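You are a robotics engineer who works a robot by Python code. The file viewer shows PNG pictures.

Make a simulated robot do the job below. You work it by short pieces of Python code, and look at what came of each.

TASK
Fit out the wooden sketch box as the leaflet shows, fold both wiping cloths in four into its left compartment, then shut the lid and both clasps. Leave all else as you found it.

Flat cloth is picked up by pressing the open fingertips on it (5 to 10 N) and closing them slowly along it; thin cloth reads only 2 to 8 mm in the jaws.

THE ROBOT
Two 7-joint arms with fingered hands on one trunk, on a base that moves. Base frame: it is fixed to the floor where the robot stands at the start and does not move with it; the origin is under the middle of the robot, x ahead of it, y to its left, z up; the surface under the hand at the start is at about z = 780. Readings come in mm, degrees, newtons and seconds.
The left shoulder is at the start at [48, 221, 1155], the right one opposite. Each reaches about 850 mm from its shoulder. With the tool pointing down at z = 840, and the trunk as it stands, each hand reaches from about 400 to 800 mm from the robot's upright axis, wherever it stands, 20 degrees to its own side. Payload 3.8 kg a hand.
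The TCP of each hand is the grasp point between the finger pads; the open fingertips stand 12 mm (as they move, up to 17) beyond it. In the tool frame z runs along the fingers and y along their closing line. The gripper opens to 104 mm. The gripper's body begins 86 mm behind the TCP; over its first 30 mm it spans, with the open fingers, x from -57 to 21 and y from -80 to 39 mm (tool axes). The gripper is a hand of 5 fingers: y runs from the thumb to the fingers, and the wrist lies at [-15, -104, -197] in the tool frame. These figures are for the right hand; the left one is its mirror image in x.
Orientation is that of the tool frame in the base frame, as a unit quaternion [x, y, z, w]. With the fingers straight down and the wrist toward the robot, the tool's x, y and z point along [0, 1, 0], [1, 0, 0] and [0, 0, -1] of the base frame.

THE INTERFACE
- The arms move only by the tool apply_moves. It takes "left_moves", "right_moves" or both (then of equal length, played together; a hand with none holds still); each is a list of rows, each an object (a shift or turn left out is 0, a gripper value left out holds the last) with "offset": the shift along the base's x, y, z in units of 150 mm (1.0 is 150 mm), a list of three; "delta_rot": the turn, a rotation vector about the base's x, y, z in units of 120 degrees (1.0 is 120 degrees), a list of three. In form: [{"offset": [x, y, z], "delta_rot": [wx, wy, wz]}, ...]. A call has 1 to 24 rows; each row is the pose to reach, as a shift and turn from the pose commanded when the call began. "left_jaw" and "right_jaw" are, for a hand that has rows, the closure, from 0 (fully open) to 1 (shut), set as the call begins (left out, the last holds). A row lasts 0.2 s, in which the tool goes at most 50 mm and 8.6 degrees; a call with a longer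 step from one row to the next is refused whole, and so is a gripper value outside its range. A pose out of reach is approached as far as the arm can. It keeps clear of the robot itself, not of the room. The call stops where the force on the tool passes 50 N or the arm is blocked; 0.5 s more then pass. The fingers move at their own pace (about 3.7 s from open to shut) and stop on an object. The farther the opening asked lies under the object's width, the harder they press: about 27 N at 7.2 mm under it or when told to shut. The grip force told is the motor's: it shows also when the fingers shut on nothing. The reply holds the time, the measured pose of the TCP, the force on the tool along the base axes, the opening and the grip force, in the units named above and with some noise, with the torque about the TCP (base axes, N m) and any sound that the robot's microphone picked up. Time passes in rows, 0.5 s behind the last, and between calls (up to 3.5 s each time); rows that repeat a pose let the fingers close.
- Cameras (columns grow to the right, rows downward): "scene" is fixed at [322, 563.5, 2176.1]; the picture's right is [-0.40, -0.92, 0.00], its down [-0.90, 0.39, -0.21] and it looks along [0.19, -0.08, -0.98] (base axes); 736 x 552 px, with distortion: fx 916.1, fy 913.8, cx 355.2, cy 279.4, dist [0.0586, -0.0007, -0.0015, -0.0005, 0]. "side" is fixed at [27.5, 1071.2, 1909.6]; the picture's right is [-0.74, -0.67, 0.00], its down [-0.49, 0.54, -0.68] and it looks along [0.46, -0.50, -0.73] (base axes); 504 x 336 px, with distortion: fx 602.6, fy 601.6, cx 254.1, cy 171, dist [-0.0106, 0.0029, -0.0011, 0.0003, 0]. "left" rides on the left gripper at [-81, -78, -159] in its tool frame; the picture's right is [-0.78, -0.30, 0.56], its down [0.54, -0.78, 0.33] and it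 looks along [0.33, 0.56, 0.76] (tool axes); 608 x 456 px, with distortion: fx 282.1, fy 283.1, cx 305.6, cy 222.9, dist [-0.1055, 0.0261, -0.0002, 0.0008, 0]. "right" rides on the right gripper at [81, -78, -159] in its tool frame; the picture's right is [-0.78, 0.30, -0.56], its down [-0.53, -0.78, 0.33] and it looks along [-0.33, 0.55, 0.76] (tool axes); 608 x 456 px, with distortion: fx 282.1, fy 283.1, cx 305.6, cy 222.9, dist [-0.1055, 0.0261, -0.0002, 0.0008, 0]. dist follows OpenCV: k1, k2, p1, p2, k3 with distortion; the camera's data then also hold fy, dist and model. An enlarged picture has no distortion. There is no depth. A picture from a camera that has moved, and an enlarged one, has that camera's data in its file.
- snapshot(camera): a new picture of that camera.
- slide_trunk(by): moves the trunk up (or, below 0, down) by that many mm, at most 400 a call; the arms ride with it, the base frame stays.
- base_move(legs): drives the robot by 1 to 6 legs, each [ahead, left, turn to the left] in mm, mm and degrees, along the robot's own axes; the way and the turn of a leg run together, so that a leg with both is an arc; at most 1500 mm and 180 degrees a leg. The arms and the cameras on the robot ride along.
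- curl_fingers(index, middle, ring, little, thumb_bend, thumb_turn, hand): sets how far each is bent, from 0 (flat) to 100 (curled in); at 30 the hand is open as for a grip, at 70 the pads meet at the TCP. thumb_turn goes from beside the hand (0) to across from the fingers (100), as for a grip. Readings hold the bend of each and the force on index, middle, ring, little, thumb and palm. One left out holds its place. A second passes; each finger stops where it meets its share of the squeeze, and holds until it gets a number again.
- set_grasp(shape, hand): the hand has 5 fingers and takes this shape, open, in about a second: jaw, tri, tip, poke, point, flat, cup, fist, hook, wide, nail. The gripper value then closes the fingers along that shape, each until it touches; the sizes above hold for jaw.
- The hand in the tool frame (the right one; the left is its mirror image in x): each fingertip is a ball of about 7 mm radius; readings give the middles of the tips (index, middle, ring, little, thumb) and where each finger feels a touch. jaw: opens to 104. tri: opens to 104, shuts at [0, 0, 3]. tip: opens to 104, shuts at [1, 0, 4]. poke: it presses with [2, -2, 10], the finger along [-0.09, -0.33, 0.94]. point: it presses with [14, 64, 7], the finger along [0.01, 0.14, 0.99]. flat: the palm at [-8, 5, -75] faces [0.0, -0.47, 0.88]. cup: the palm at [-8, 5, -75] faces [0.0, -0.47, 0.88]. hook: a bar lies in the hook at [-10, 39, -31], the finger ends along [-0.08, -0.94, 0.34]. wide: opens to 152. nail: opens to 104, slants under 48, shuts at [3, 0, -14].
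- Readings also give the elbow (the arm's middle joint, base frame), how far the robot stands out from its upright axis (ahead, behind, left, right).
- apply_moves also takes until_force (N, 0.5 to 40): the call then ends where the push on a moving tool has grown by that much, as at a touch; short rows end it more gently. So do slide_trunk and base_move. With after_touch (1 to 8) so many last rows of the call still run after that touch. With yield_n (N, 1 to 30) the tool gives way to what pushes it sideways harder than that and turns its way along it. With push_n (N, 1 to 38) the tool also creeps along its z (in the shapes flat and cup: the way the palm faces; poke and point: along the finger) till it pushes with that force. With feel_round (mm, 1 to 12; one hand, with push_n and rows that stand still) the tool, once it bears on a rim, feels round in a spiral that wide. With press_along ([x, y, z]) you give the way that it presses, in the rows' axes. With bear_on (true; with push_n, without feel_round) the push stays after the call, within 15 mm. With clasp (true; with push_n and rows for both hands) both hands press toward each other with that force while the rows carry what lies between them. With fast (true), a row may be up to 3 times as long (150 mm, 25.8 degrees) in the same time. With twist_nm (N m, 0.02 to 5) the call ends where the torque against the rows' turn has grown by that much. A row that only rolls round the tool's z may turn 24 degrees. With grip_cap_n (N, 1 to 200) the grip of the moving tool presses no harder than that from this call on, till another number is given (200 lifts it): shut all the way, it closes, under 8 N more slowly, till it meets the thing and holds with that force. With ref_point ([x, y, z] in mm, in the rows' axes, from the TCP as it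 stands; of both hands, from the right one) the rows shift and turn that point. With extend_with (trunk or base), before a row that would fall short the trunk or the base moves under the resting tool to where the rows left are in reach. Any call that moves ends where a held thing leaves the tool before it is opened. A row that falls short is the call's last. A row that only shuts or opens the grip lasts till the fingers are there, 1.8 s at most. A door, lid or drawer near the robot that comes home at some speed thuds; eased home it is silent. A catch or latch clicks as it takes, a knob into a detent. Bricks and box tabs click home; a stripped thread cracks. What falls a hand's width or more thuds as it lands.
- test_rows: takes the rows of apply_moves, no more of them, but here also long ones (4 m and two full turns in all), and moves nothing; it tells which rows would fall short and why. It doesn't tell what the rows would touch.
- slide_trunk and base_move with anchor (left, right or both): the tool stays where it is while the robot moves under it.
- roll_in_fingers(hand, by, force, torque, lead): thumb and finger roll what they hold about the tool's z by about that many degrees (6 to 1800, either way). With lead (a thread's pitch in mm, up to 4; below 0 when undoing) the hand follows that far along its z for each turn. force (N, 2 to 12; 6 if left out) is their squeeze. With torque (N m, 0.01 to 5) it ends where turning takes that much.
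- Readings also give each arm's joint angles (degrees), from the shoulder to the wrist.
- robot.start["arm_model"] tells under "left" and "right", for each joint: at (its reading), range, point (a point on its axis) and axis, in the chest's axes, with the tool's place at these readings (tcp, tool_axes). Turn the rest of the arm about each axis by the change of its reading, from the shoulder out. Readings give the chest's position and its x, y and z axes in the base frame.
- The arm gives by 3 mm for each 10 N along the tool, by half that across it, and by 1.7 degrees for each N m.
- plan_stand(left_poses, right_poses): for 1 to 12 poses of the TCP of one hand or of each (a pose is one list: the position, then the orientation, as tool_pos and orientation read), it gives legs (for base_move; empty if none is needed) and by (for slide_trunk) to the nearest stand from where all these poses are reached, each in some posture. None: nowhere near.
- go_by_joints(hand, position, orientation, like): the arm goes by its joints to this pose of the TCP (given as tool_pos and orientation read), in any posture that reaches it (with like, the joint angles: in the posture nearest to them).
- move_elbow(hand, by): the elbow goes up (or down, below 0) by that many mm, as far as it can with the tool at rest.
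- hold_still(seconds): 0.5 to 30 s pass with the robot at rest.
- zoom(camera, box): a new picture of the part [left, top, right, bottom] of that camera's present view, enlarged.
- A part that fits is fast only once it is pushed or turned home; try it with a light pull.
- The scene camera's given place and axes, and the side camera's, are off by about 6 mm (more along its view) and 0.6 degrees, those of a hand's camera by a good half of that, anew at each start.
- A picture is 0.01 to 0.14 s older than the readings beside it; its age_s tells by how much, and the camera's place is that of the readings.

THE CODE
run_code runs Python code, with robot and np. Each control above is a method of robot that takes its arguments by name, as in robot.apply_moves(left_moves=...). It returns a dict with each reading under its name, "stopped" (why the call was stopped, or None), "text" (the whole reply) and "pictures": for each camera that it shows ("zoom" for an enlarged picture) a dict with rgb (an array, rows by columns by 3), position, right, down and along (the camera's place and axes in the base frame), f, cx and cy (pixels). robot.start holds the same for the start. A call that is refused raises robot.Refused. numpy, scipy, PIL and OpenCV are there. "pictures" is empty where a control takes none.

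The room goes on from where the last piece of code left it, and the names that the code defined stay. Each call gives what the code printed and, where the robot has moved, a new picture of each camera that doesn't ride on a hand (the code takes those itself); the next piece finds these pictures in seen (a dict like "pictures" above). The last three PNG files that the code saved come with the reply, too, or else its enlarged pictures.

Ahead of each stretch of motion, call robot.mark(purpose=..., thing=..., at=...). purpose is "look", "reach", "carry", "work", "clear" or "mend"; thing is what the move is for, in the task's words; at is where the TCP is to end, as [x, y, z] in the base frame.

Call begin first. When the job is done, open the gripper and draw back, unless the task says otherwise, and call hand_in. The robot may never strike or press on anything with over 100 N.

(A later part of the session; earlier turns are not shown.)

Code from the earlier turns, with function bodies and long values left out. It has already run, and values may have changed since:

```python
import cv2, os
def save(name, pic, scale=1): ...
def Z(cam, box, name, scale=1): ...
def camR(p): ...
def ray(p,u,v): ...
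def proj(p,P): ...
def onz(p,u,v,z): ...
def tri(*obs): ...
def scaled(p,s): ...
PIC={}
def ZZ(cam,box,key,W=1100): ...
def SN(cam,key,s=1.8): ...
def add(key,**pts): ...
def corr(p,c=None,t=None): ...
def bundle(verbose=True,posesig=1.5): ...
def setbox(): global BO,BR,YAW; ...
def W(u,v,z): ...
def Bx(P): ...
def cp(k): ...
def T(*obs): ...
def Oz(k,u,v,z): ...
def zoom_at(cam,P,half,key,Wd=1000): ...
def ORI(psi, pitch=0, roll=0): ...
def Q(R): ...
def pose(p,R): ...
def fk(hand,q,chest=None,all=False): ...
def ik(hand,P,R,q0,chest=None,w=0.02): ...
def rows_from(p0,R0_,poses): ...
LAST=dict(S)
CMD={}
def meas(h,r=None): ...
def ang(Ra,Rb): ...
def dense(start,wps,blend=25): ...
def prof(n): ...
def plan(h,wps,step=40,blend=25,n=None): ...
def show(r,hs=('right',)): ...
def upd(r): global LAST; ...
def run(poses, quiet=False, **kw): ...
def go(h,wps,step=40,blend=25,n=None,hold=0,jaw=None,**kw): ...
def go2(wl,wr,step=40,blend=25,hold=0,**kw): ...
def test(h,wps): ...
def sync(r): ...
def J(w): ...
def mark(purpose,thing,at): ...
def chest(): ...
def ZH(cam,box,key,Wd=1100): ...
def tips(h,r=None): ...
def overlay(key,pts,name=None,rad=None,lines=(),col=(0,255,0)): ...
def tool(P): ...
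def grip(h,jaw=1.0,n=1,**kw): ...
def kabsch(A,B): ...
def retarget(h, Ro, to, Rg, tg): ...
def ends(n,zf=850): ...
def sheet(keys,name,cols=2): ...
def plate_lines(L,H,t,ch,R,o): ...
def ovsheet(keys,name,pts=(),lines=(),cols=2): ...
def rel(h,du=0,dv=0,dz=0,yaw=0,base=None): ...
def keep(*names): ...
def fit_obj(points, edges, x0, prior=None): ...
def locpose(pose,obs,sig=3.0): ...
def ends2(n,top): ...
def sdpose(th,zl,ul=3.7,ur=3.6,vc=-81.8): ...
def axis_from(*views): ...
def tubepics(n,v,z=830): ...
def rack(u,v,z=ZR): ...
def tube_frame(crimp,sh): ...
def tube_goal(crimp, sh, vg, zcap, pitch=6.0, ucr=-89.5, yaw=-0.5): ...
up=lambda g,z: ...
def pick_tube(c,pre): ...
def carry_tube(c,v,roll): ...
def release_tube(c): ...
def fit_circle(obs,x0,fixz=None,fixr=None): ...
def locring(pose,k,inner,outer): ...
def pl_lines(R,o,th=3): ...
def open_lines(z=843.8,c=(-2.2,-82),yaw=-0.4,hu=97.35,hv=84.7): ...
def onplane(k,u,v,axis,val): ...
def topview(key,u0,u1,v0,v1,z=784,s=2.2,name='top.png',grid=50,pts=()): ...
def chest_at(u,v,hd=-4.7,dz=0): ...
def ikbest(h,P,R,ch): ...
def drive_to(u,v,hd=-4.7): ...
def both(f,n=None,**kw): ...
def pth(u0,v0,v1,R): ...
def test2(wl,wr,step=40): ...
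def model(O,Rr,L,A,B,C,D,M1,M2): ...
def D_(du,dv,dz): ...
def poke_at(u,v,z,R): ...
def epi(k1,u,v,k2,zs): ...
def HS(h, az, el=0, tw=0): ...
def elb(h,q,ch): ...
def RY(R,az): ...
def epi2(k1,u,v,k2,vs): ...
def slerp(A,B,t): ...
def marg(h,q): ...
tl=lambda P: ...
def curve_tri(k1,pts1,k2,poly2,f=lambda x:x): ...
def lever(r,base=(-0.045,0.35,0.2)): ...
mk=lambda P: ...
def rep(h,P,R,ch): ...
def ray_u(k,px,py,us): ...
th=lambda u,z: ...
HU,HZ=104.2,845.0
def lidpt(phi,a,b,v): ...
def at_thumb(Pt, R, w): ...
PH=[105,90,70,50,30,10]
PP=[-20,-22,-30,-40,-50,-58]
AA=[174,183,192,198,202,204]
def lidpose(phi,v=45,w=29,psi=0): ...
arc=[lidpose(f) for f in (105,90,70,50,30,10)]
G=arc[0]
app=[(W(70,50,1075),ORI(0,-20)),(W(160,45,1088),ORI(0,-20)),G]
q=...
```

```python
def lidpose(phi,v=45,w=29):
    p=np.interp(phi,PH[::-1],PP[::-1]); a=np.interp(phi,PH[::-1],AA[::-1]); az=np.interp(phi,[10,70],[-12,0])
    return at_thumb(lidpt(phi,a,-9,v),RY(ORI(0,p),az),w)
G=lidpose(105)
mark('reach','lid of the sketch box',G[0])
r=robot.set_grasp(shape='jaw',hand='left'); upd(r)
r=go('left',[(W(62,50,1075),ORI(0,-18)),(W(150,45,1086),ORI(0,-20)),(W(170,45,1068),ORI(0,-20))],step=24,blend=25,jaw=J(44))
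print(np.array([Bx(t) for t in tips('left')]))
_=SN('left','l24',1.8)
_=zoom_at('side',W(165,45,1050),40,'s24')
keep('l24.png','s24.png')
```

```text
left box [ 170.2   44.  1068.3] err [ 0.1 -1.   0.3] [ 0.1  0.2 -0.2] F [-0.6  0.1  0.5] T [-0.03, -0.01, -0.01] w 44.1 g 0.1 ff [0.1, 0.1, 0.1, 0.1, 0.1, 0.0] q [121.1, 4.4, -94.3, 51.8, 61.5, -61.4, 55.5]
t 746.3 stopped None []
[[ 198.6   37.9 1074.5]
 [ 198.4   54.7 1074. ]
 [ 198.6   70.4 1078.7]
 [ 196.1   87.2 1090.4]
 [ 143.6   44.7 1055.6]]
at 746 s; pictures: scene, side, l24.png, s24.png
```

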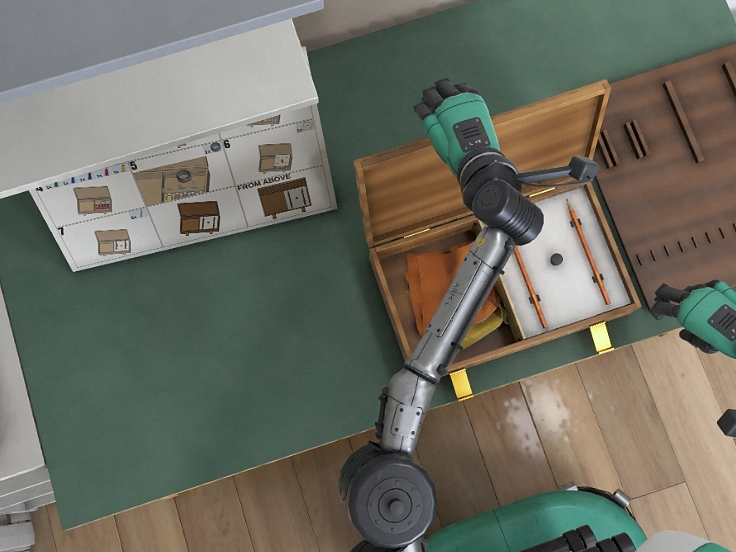

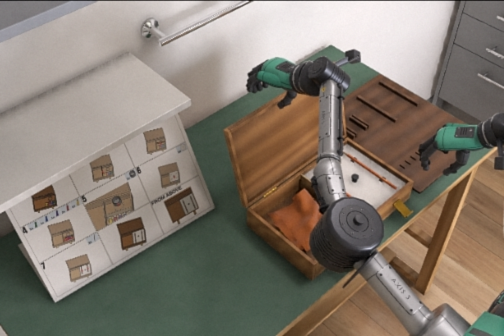

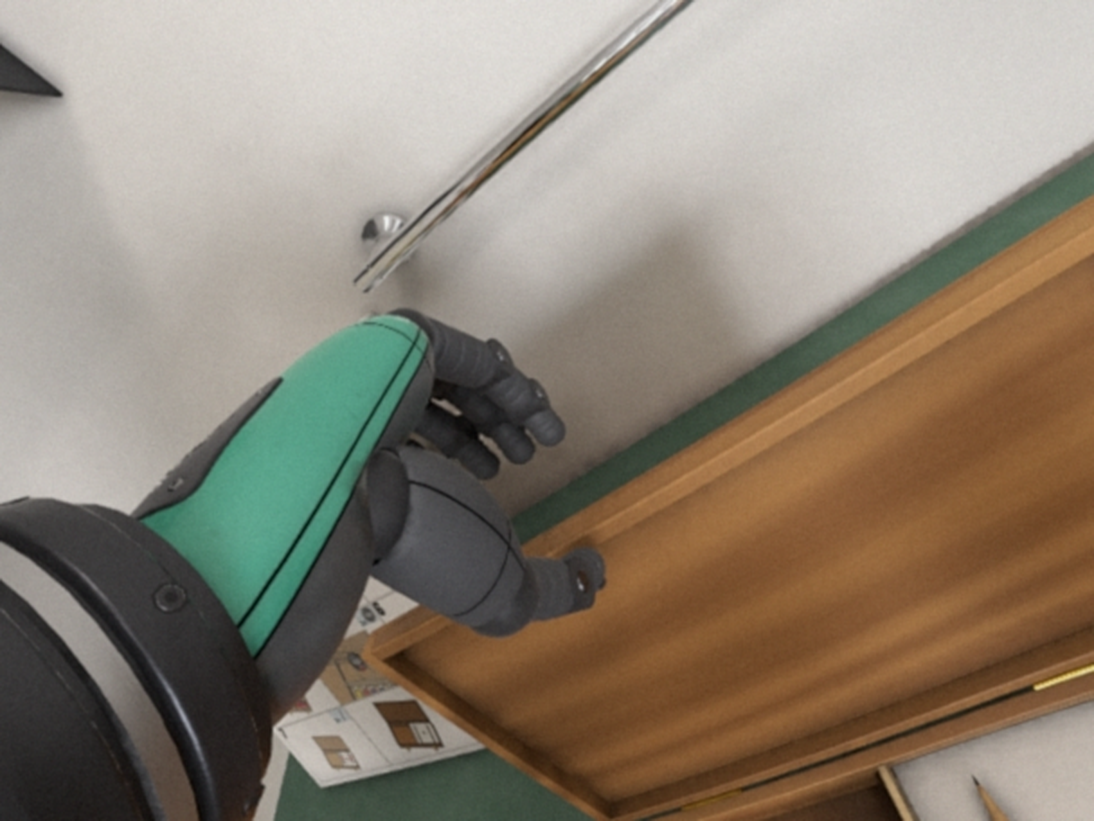

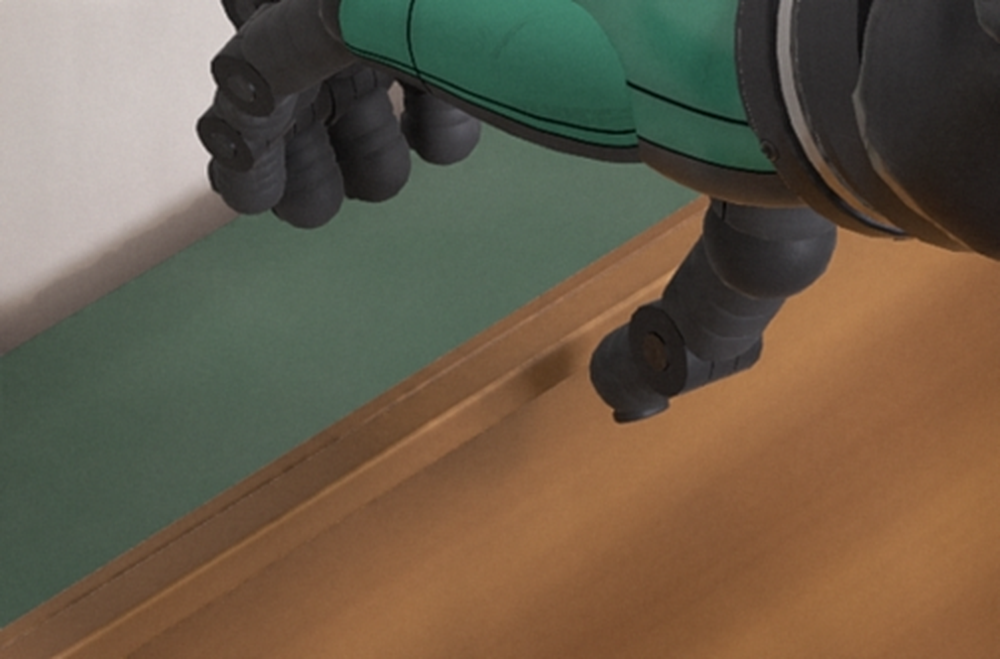

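```python
mark('work','lid of the sketch box: swing it shut',lidpose(10)[0])
r=go('left',[G],step=11,jaw=J(29))
if not r['stopped'] and np.linalg.norm(r['left_wrist_force'])<5:
    r=go('left',[lidpose(f) for f in (102,98,94,90,85)],step=6,blend=3,until_force=7)
print(np.array([Bx(t) for t in tips('left')]))
_=SN('left','l25',1.8)
_=zoom_at('side',W(100,45,1050),50,'s25')
keep('l25.png','s25.png')
```

```text
left box [ 161.1   44.  1025.6] err [ 0.7 -1.  -0.4] [ 0.2  0.1 -0.1] F [-0.1  0.   1. ] T [-0.02, 0.05, -0.03] w 30.8 g 0.1 ff [0.0, 0.0, 0.0, 0.7, 0.0, 0.1] q [118.2, 8.2, -96.0, 60.3, 56.5, -61.0, 62.5]
t 747.8 stopped None []
left box [  98.8   43.7 1040.9] err [ 0.6 -1.3  0.2] [-0.2  0.2 -0.2] F [-0.2  0.1  0.6] T [-0.02, 0.01, -0.02] w 30.8 g 0.1 ff [0.1, 0.0, 0.0, 0.4, 0.1, 0.0] q [122.9, 17.6, -97.2, 83.7, 50.8, -68.0, 76.0]
t 751.1 stopped None []
[[ 119.4   38.  1046.3]
 [ 121.5   54.5 1046.6]
 [ 118.6   71.3 1050.2]
 [ 116.5   85.1 1060.8]
 [  79.    44.  1029. ]]
at 751 s; pictures: scene, side, l25.png, s25.png
```

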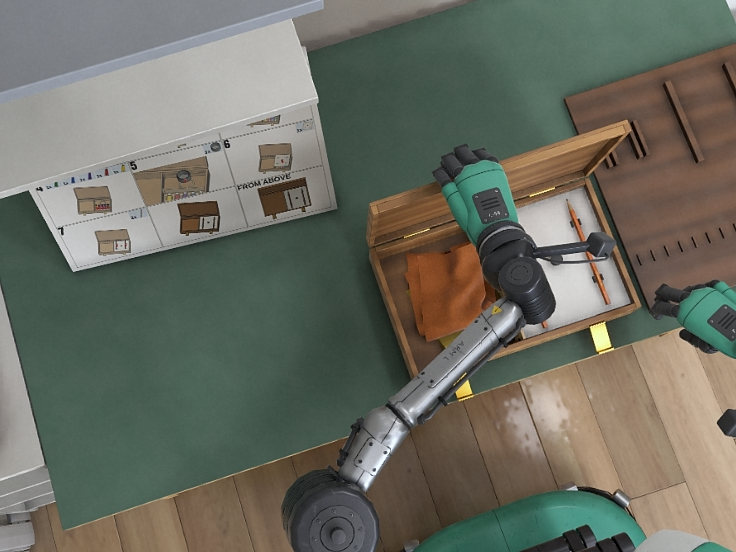

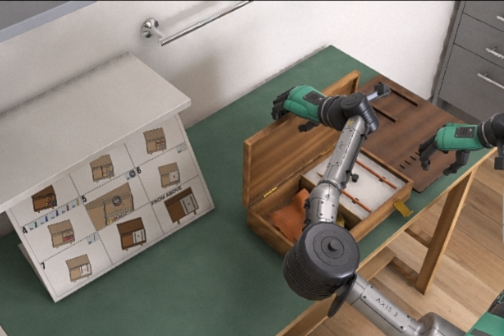

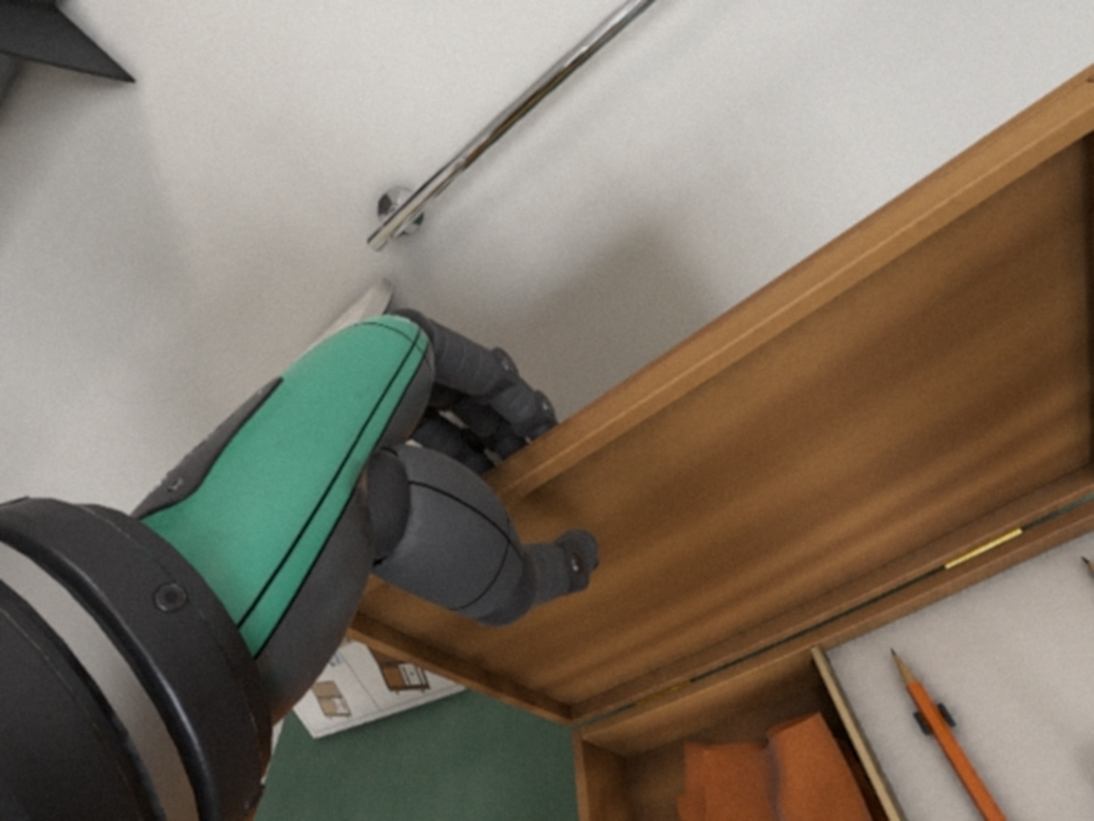

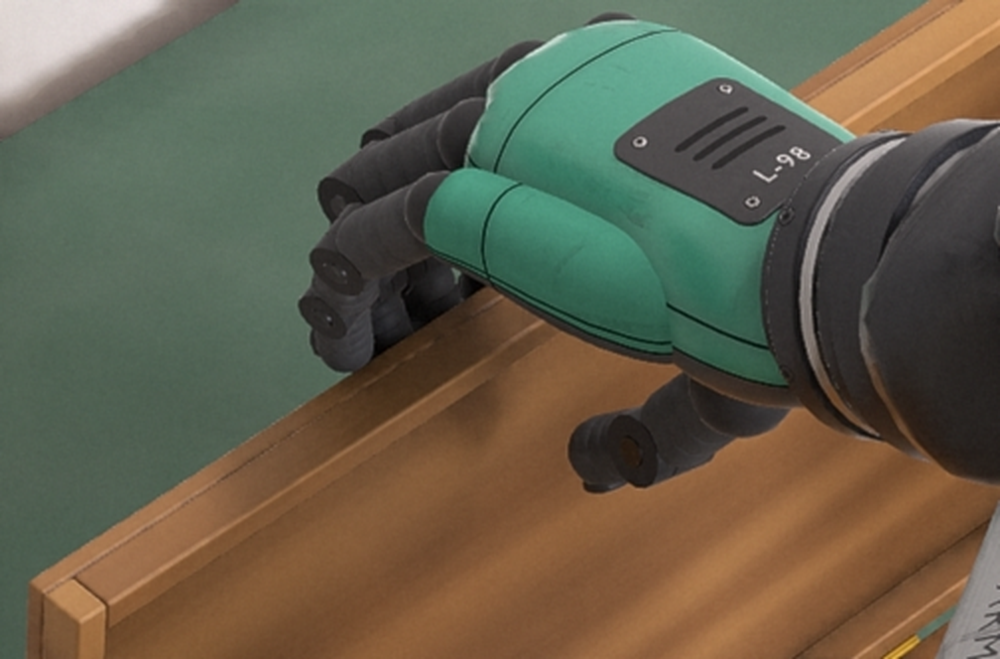

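```python
fs=[82,78,73,67,60,53,46,39,33,27,22,18,15,13,12]
r=run({'left':[lidpose(f) for f in fs]})
print(np.array([Bx(t) for t in tips('left')]))
_=SN('left','l26',1.8)
_=SN('right','r26',1.8)
_=zoom_at('side',W(-60,45,880),70,'s26')
keep('l26.png','s26.png','r26.png')
```

```text
left box [-86.7  41.9 898.8] err [ 1.  -1.3 -0.2] [0.  0.1 0.2] F [-0.4  0.2 -0.7] T [-0.01, 0.06, -0.01] w 31.2 g 0.0 ff [0.0, 0.0, 0.0, 0.1, 1.2, 0.0] q [108.6, 24.0, -125.5, 129.7, -19.2, -97.8, 118.2]
t 754.6 stopped None []
[[-73.9  33.5 914.6]
 [-69.1  49.4 916. ]
 [-70.2  66.8 917.5]
 [-75.   81.8 925.2]
 [-97.3  44.  878.8]]
at 755 s; pictures: scene, side, l26.png, r26.png, s26.png
```

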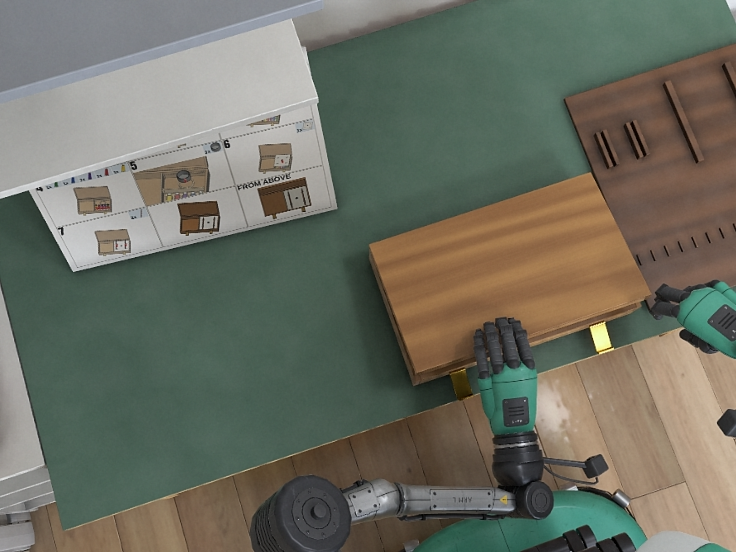

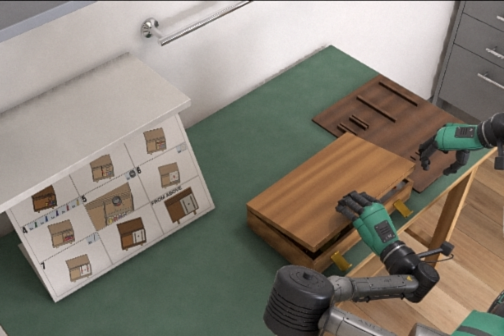

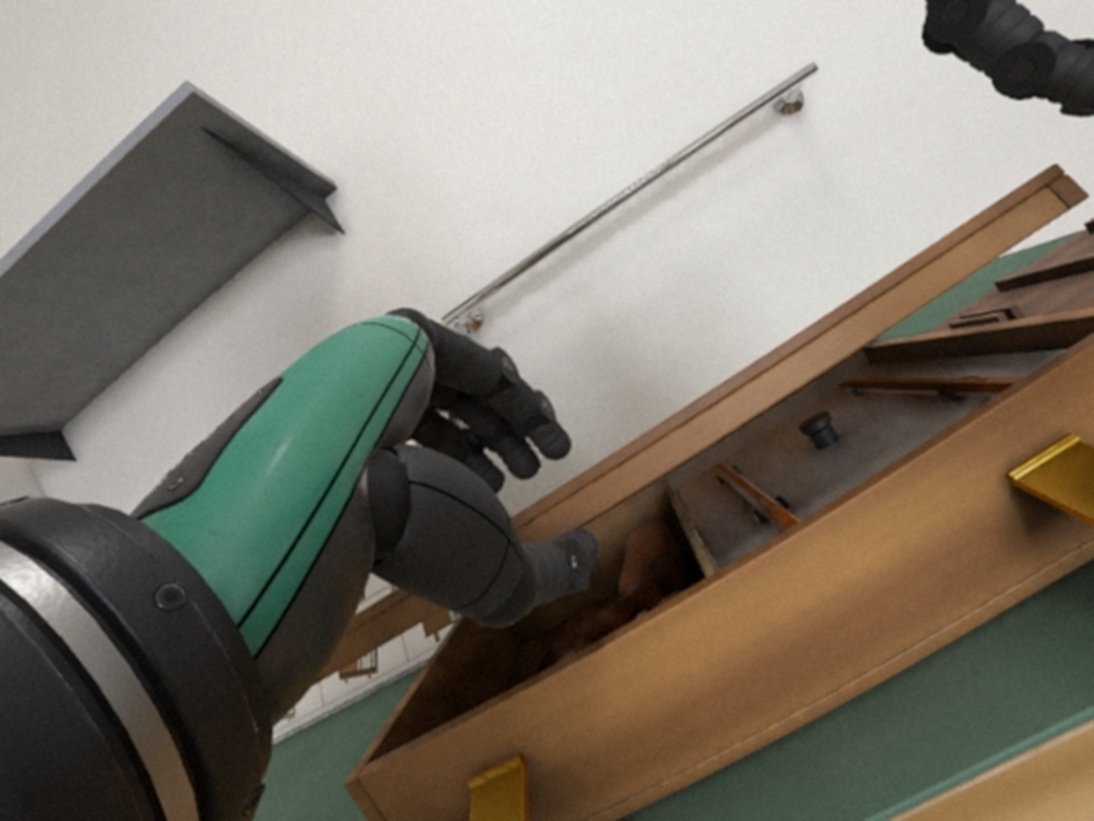

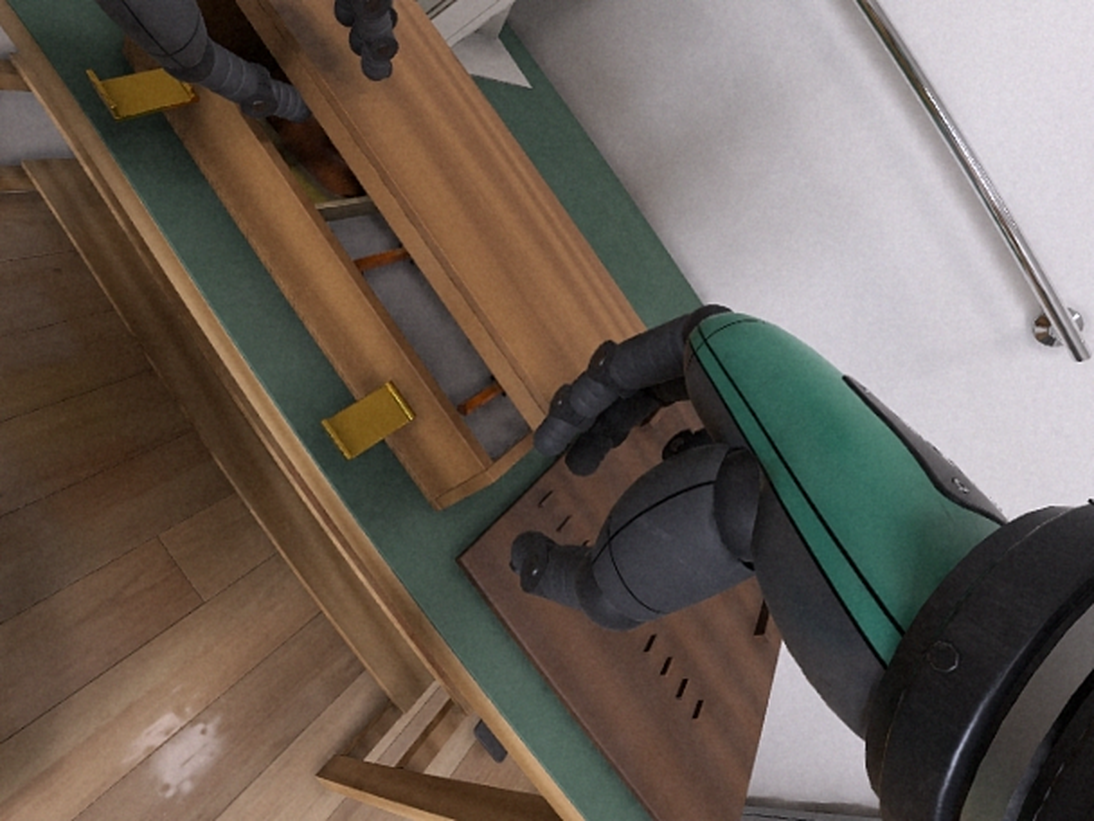

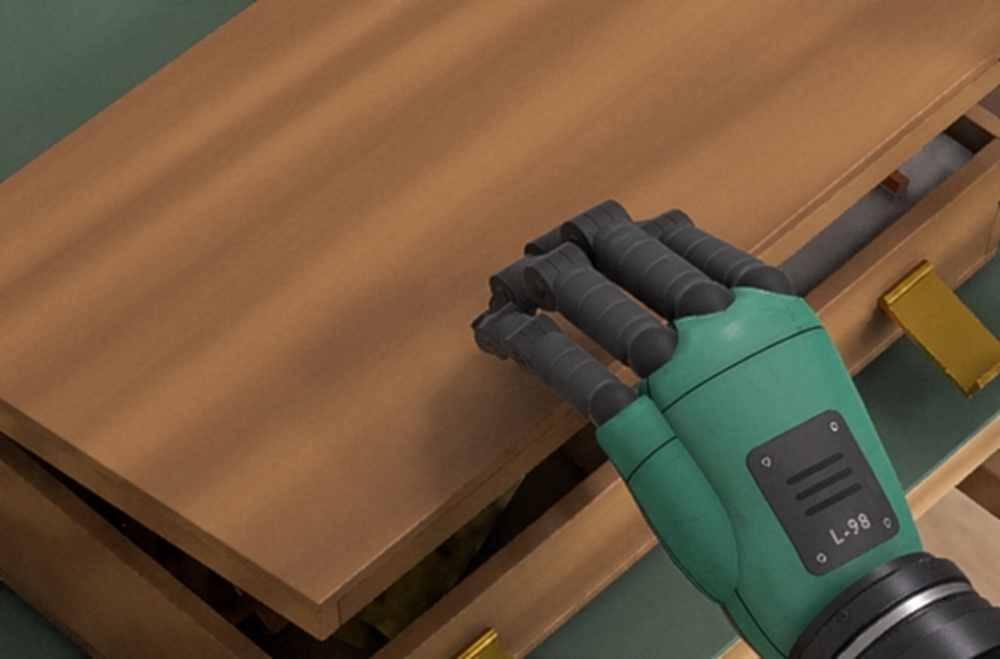

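```python
def draw(key,pts,name,lines=()):
    q=cp(key); im=np.ascontiguousarray(PIC[key]['rgb']).copy()
    for P in pts:
        x,y=proj(q,P); cv2.drawMarker(im,(int(round(x)),int(round(y))),(0,255,255),cv2.MARKER_CROSS,10,1)
    for A,B in lines:
        L=np.array([proj(q,A+(B-A)*t) for t in np.linspace(0,1,30)])
        for x,y in L: cv2.circle(im,(int(round(x)),int(round(y))),1,(0,255,0),-1)
    save(name,im)
_=ZH('left',[180,220,420,456],'l26_z',1000)
draw('l26_z',[W(-105,174.5,843.8),tips('left')[4],W(-105,174.5,782)],'d.png',[(W(-105,174.5,843.8),W(-105,-174.5,843.8)),(W(-98,167.5,843.8),W(-98,-167.5,843.8))])
draw('l26',[W(-105,174.5,843.8),tips('left')[4]]+[lidpt(11.5,209.8,b,-175) for b in (0,15.3)],'e.png',[(W(-105,174.5,843.8),W(-105,-174.5,843.8)),(lidpt(11.5,209.8,0,175),lidpt(11.5,209.8,0,-175))])
_=ZH('right',[90,0,210,90],'r26_z',1000)
draw('r26_z',[tips('left')[4]],'f.png',[(W(-105,174.5,843.8),W(-105,-174.5,843.8)),(lidpt(11.5,209.8,0,175),lidpt(11.5,209.8,0,-175))])
keep('d.png','e.png','f.png')
```

```text
at 755 s; pictures: d.png, e.png, f.png
```

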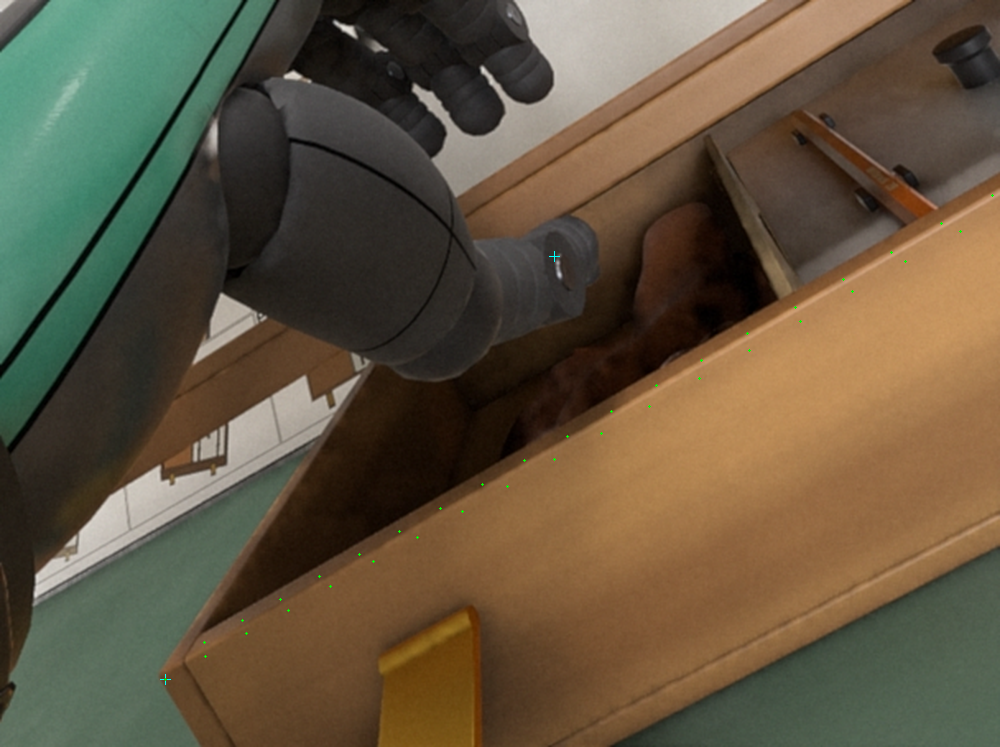

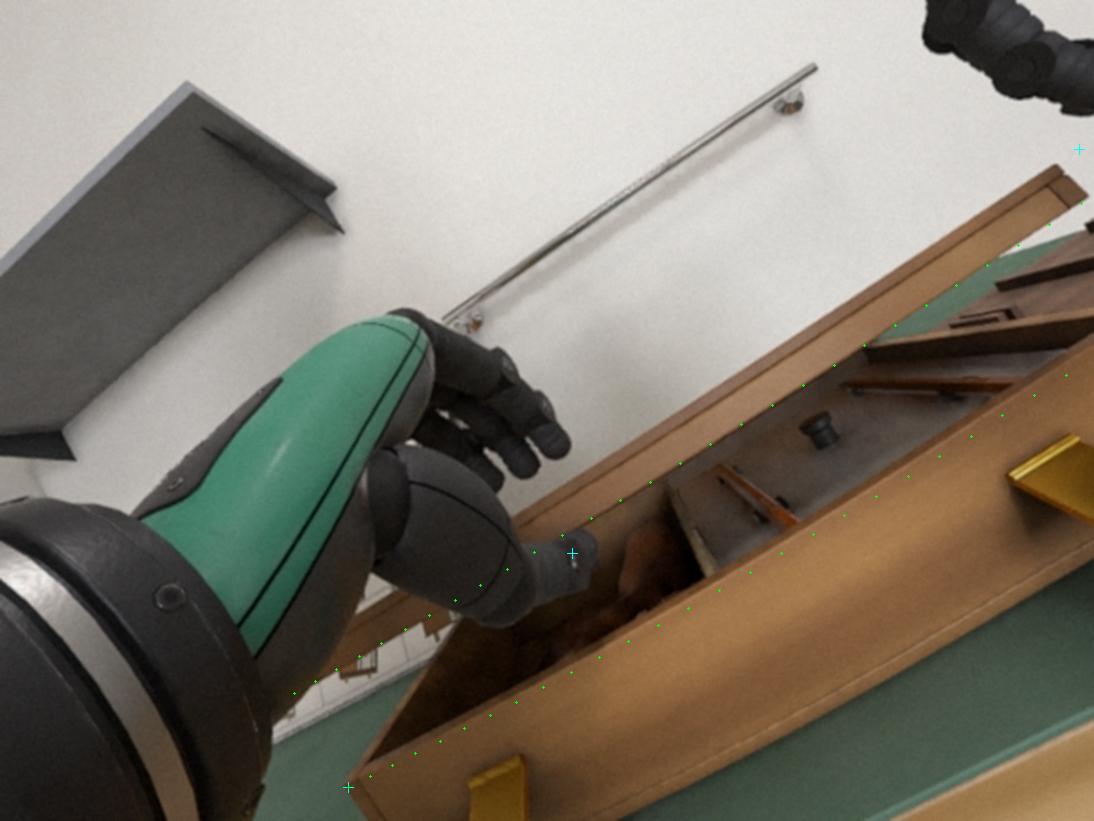

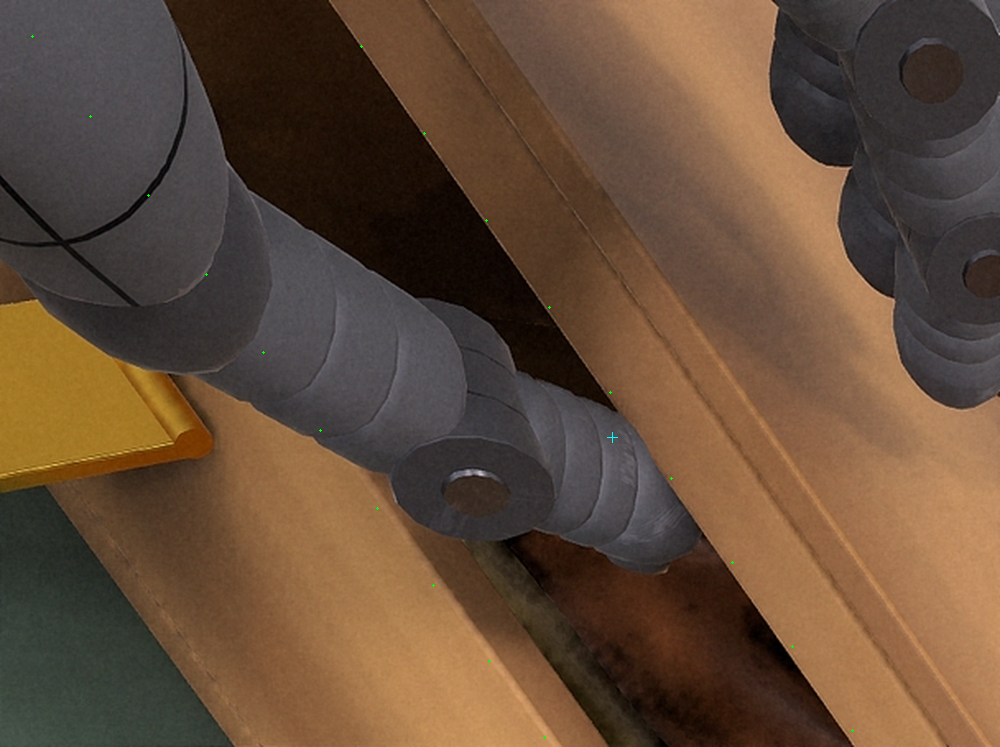

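```python
Rl=CMD['left'][1]
off=CMD['left'][0]-tips('left')[4]+ (meas('left')[0]-CMD['left'][0])*0   # TCP minus thumb tip
off=meas('left')[0]-tips('left')[4]
path=[(-99,874),(-100.5,868),(-102,863),(-103.5,859),(-105,856.5),(-106.5,855.3),(-108,854.3),(-109.3,853.2),(-110.5,851.8),(-111.5,850.2),(-112.3,848.5),(-113,846.8),(-113.7,845),(-114.4,843.3),(-115.2,841.8),(-116.2,840.5),(-117.5,839.8),(-120,839.5),(-124,840)]
ps=[(W(u,45,z)+off,Rl) for u,z in path]
mark('work','lid of the sketch box: ease it home',ps[-1][0])
r=run({'left':ps},until_force=6)
print(np.array([Bx(t) for t in tips('left')]))
_=SN('left','l27',1.8)
_=SN('right','r27',1.8)
keep('l27.png','r27.png')
```

```text
left box [-113.2   41.9  859.9] err [ 0.1 -0.9 -0.1] [0.2 0.2 0.1] F [-0.6  0.7  0.1] T [-0.03, 0.01, -0.07] w 31.2 g 0.0 ff [0.0, 0.0, 0.0, 0.0, 0.0, 0.0] q [91.4, 28.1, -119.7, 128.9, -33.4, -97.8, 108.8]
t 758.9 stopped None []
[[-100.4   33.5  875.6]
 [ -95.6   49.3  877.1]
 [ -96.7   66.7  878.6]
 [-101.4   81.7  886.3]
 [-123.5   44.1  839.2]]
at 759 s; pictures: scene, side, l27.png, r27.png
```

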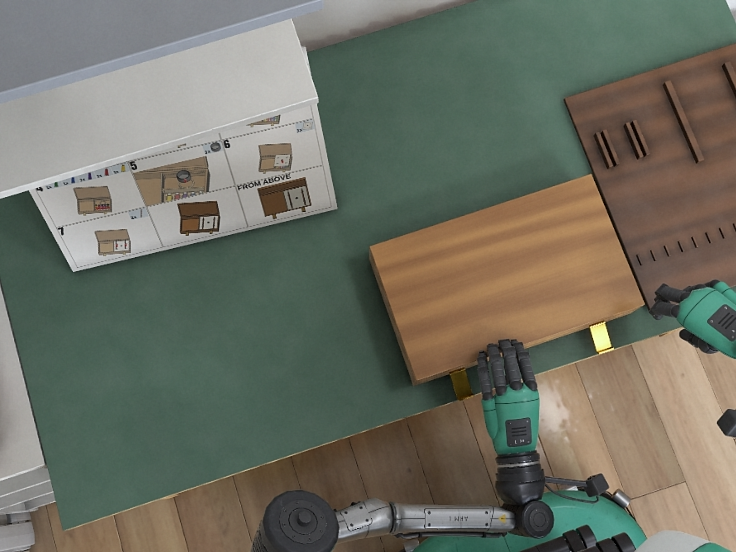

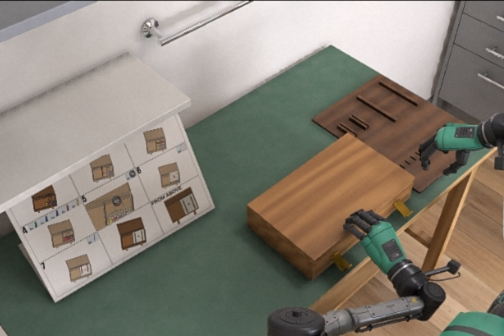

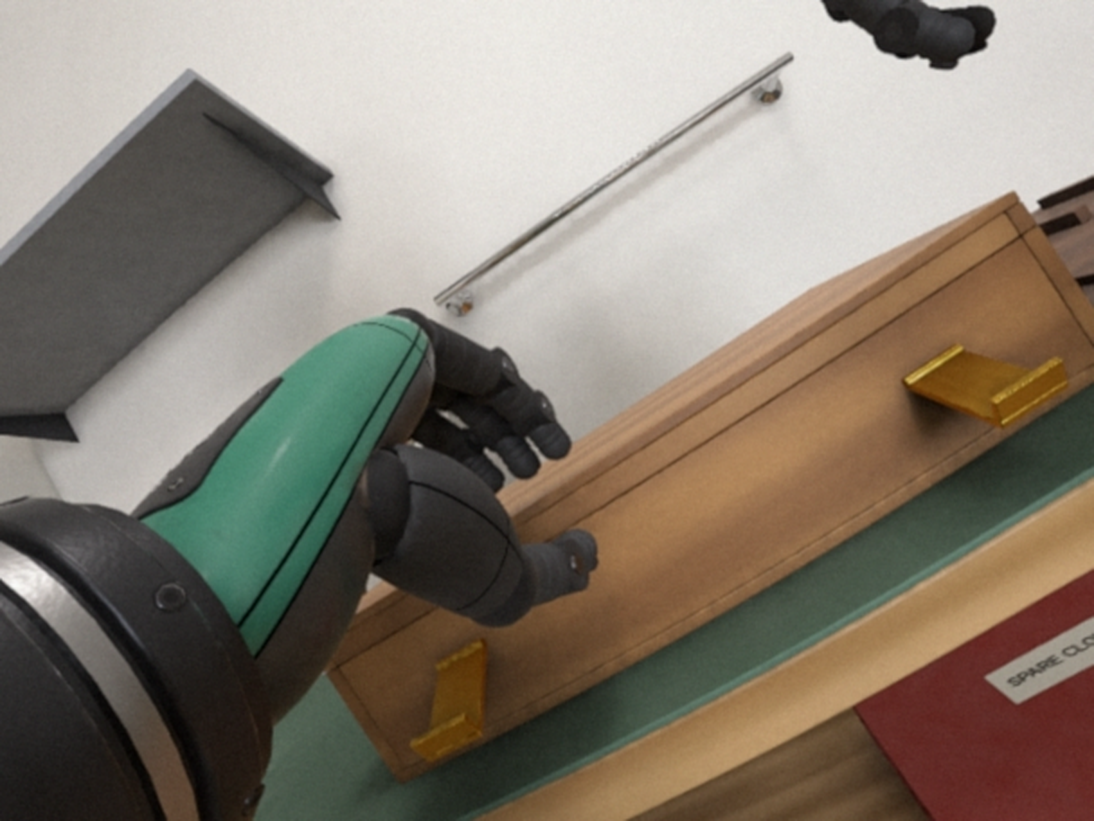

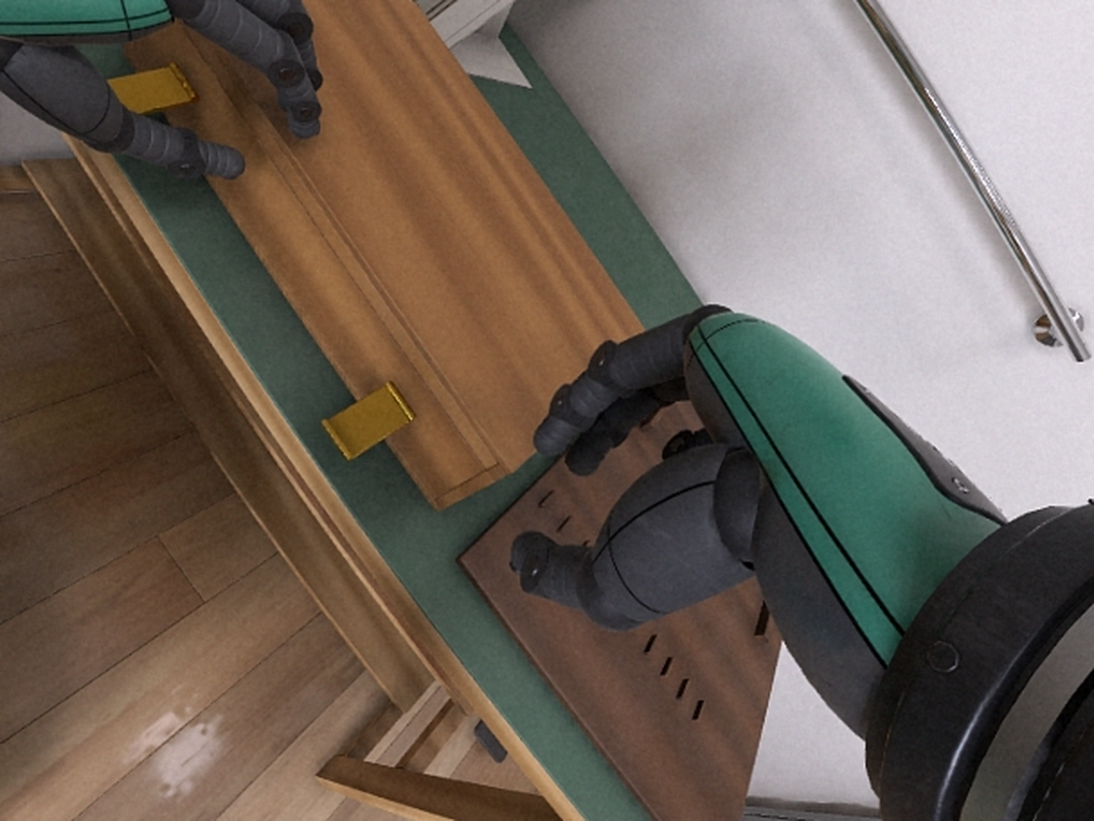

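```python
_=ZH('left',[468,310,608,456],'l27_a',800)
_=ZH('left',[170,330,300,450],'l27_b',900)
_=ZH('left',[480,90,608,250],'l27_c',800)
keep('l27_a.png','l27_b.png','l27_c.png')
print(LAST['text'][-900:])
```

```text
w: [287.0, 678.3, 1003.2]
right_tool_pos: [346.1, 91.9, 915.5]
right_orientation: [0.569, 0.818, 0.046, 0.073]
right_wrist_force: [0.0, -0.5, -0.1]
right_ft_torque: [0.05, 0.01, 0.04]
right_width: 32.0
right_gripper_force: 0.0
right_shape: tri
right_bend: [59.0, 58.0, 95.0, 96.0, 57.0, 100.0]
right_finger forces: [0.0, 0.0, 0.0, 0.0, 0.0, 0.0]
right_fingertips: [[8.0, 22.1, 4.2], [-8.7, 22.4, 4.5], [-24.3, -7.3, -55.9], [-35.9, -8.2, -61.6], [-0.2, -23.7, 3.2]]
right_joint angles: [23.3, 19.7, 16.2, 143.4, -137.8, 107.8, 172.3]
right_elbow: [56.0, 28.9, 810.2]
left joints allow a turn about the tool's z of: [130.0, -110.0]
trunk travel left (down, up): [-159.0, 298.0]
robot x, y, heading: [-71.1, 368.5, -3.8]
stands out: [500.0, 380.0, 400.0, 390.0]
chest position: [-35.1, 363.4, 1081.8]
chest axes: [[0.971, -0.0682, -0.2292], [0.0701, 0.9975, 0.0], [0.2286, -0.0161, 0.9734]]
heard: thud
at 759 s; pictures: l27_a.png, l27_b.png, l27_c.png
```

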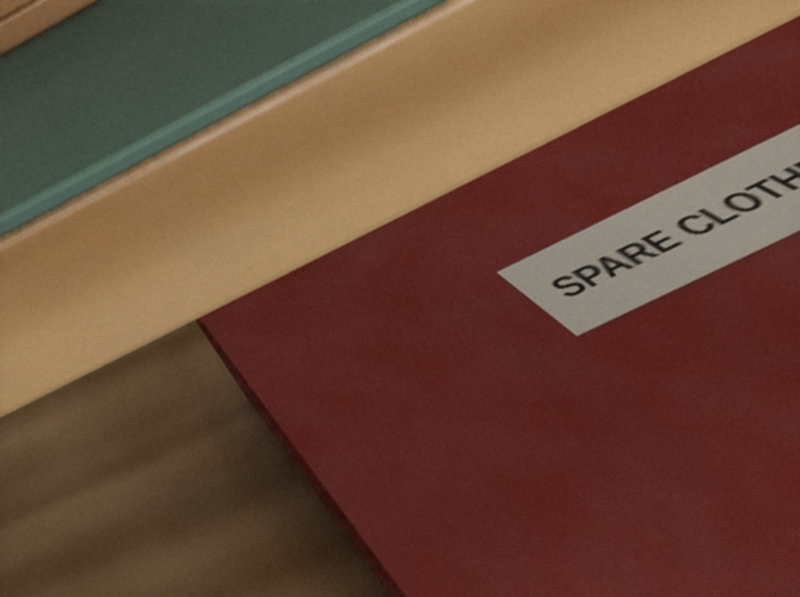

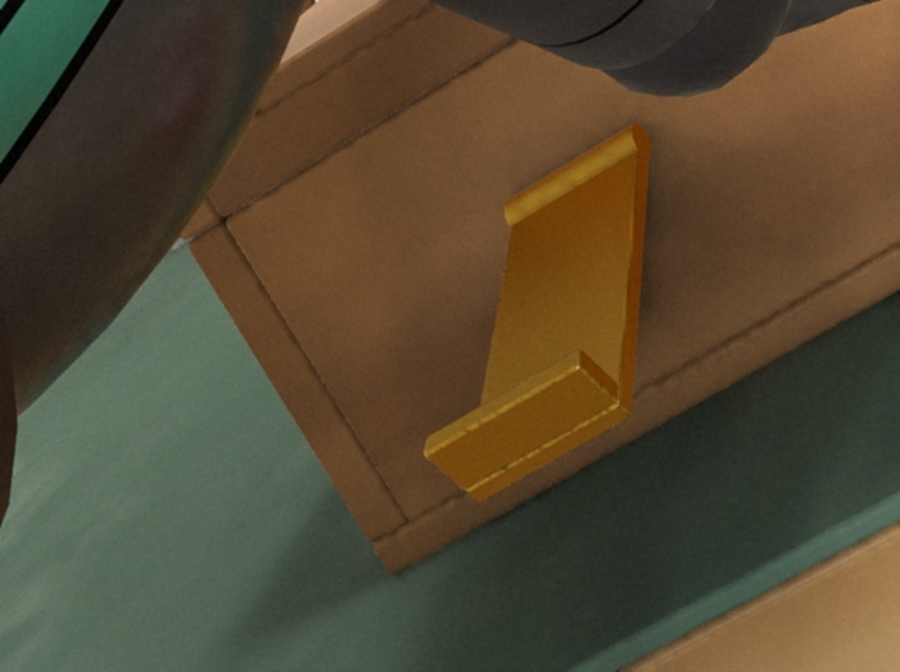

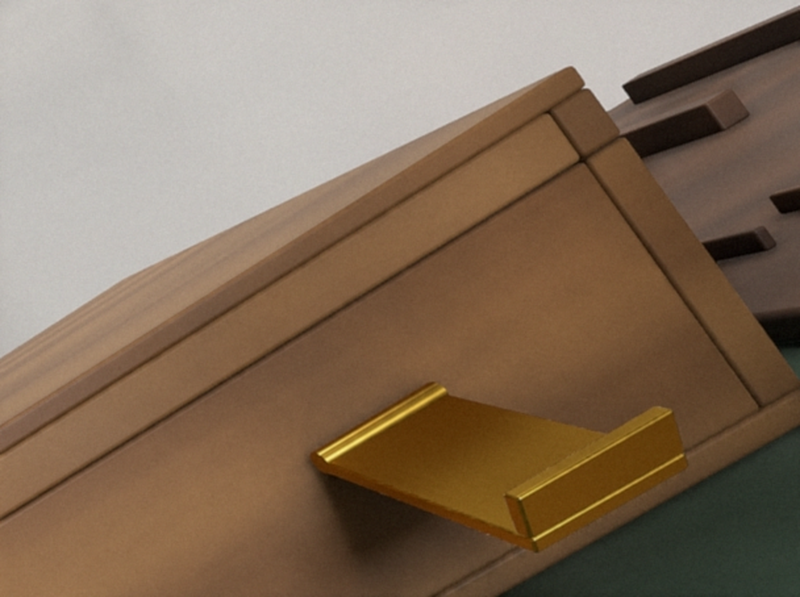

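```python
def heard(r): return [l for l in r['text'].split('\n') if l.startswith('heard')]
print([k for k in LAST.keys() if not k.startswith(('left','right'))])
ch=chest()
for h,v,azs in [('left',110,(-12,0)),('left',-110,(-20,-30,-40)),('right',-110,(0,10,20)),('right',110,(20,30,40))]:
    for az in azs:
        for p in (-55,-65):
            out=[]
            for (u,z) in [(-150,795),(-116,856)]:
                P,R=at_thumb(W(u,v,z),RY(ORI(0,p),az),70)
                q,e=ikbest(h,P,R,ch); out.append((q.round(0).tolist(),round(e,1)))
            print(h,v,az,p,out)
```

```text
['stopped', 'text', 'clock', 'trunk travel left (down, up)', 'robot x, y, heading', 'stands out', 'chest position', 'chest axes', 'heard', 'pictures']
left 110 -12 -55 [([93.0, 40.0, -129.0, 134.0, -41.0, -94.0, 114.0], np.float64(0.0)), ([100.0, 45.0, -121.0, 138.0, -31.0, -87.0, 110.0], np.float64(0.0))]
left 110 -12 -65 [([90.0, 36.0, -133.0, 130.0, -53.0, -102.0, 117.0], np.float64(0.0)), ([98.0, 42.0, -126.0, 135.0, -45.0, -94.0, 114.0], np.float64(0.0))]
left 110 0 -55 [([87.0, 33.0, -122.0, 131.0, -35.0, -108.0, 109.0], np.float64(0.0)), ([94.0, 37.0, -115.0, 135.0, -26.0, -103.0, 106.0], np.float64(0.0))]
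left 110 0 -65 [([85.0, 29.0, -127.0, 127.0, -47.0, -114.0, 110.0], np.float64(0.0)), ([93.0, 34.0, -121.0, 132.0, -39.0, -108.0, 107.0], np.float64(0.0))]
left -110 -20 -55 [([84.0, 3.0, -114.0, 107.0, -28.0, -92.0, 107.0], np.float64(0.0)), ([91.0, 6.0, -108.0, 110.0, -20.0, -88.0, 103.0], np.float64(0.0))]
left -110 -20 -65 [([82.0, 1.0, -119.0, 104.0, -39.0, -97.0, 110.0], np.float64(0.0)), ([90.0, 4.0, -113.0, 108.0, -33.0, -92.0, 107.0], np.float64(0.0))]
left -110 -30 -55 [([88.0, 8.0, -117.0, 111.0, -31.0, -81.0, 111.0], np.float64(0.0)), ([95.0, 11.0, -110.0, 113.0, -23.0, -76.0, 108.0], np.float64(0.0))]
left -110 -30 -65 [([86.0, 6.0, -121.0, 107.0, -43.0, -87.0, 116.0], np.float64(0.0)), ([93.0, 10.0, -115.0, 111.0, -36.0, -82.0, 113.0], np.float64(0.0))]
left -110 -40 -55 [([93.0, 12.0, -119.0, 112.0, -35.0, -70.0, 117.0], np.float64(0.0)), ([99.0, 15.0, -113.0, 114.0, -27.0, -64.0, 114.0], np.float64(0.0))]
left -110 -40 -65 [([91.0, 10.0, -124.0, 109.0, -48.0, -78.0, 123.0], np.float64(0.0)), ([97.0, 14.0, -118.0, 112.0, -41.0, -71.0, 121.0], np.float64(0.0))]
right -110 0 -55 [([-28.0, -10.0, -5.0, 140.0, -161.0, 8.0, 150.0], np.float64(0.0)), ([-17.0, -21.0, -5.0, 144.0, -164.0, 25.0, 145.0], np.float64(0.3))]
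right -110 0 -65 [([-29.0, -1.0, -7.0, 135.0, -159.0, -10.0, 152.0], np.float64(0.0)), ([-20.0, -9.0, -6.0, 140.0, -160.0, 6.0, 150.0], np.float64(0.0))]
right -110 10 -55 [([-26.0, 5.0, -1.0, 140.0, -150.0, 10.0, 153.0], np.float64(0.0)), ([-14.0, -4.0, 1.0, 144.0, -154.0, 28.0, 154.0], np.float64(0.0))]
right -110 10 -65 [([-28.0, 14.0, -4.0, 135.0, -155.0, -10.0, 162.0], np.float64(0.0)), ([-18.0, 7.0, -1.0, 140.0, -149.0, 7.0, 155.0], np.float64(0.0))]
right -110 20 -55 [([-25.0, 24.0, 1.0, 138.0, -139.0, 6.0, 159.0], np.float64(0.0)), ([-10.0, -2.0, 8.0, 141.0, -129.0, 36.0, 138.0], np.float64(0.0))]
right -110 20 -65 [([-26.0, 30.0, -2.0, 133.0, -151.0, -13.0, 172.0], np.float64(0.0)), ([-11.0, -23.0, 14.0, 138.0, -105.0, 46.0, 103.0], np.float64(0.0))]
right 110 20 -55 [([-22.0, -18.0, -30.0, 126.0, -164.0, 10.0, 134.0], np.float64(0.0)), ([41.0, 30.0, -67.0, 129.0, -43.0, -60.0, 71.0], np.float64(0.0))]
right 110 20 -65 [([-18.0, -6.0, -32.0, 122.0, -164.0, -6.0, 143.0], np.float64(0.0)), ([-13.0, -15.0, -30.0, 126.0, -164.0, 7.0, 138.0], np.float64(0.0))]
right 110 30 -55 [([-12.0, -4.0, -29.0, 127.0, -164.0, 16.0, 150.0], np.float64(0.0)), ([-6.0, -15.0, -27.0, 130.0, -164.0, 30.0, 144.0], np.float64(0.0))]
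right 110 30 -65 [([-10.0, 6.0, -32.0, 123.0, -159.0, -2.0, 151.0], np.float64(0.0)), ([-5.0, -2.0, -29.0, 127.0, -159.0, 12.0, 150.0], np.float64(0.0))]
right 110 40 -55 [([-4.0, 8.0, -28.0, 127.0, -147.0, 19.0, 147.0], np.float64(0.0)), ([3.0, -1.0, -25.0, 129.0, -152.0, 33.0, 151.0], np.float64(0.0))]
right 110 40 -65 [([-19.0, -23.0, -14.0, 123.0, -102.0, 41.0, 81.0], np.float64(0.0)), ([4.0, 11.0, -29.0, 126.0, -142.0, 13.0, 150.0], np.float64(0.0))]
at 759 s; pictures: none, as the robot has not moved
```

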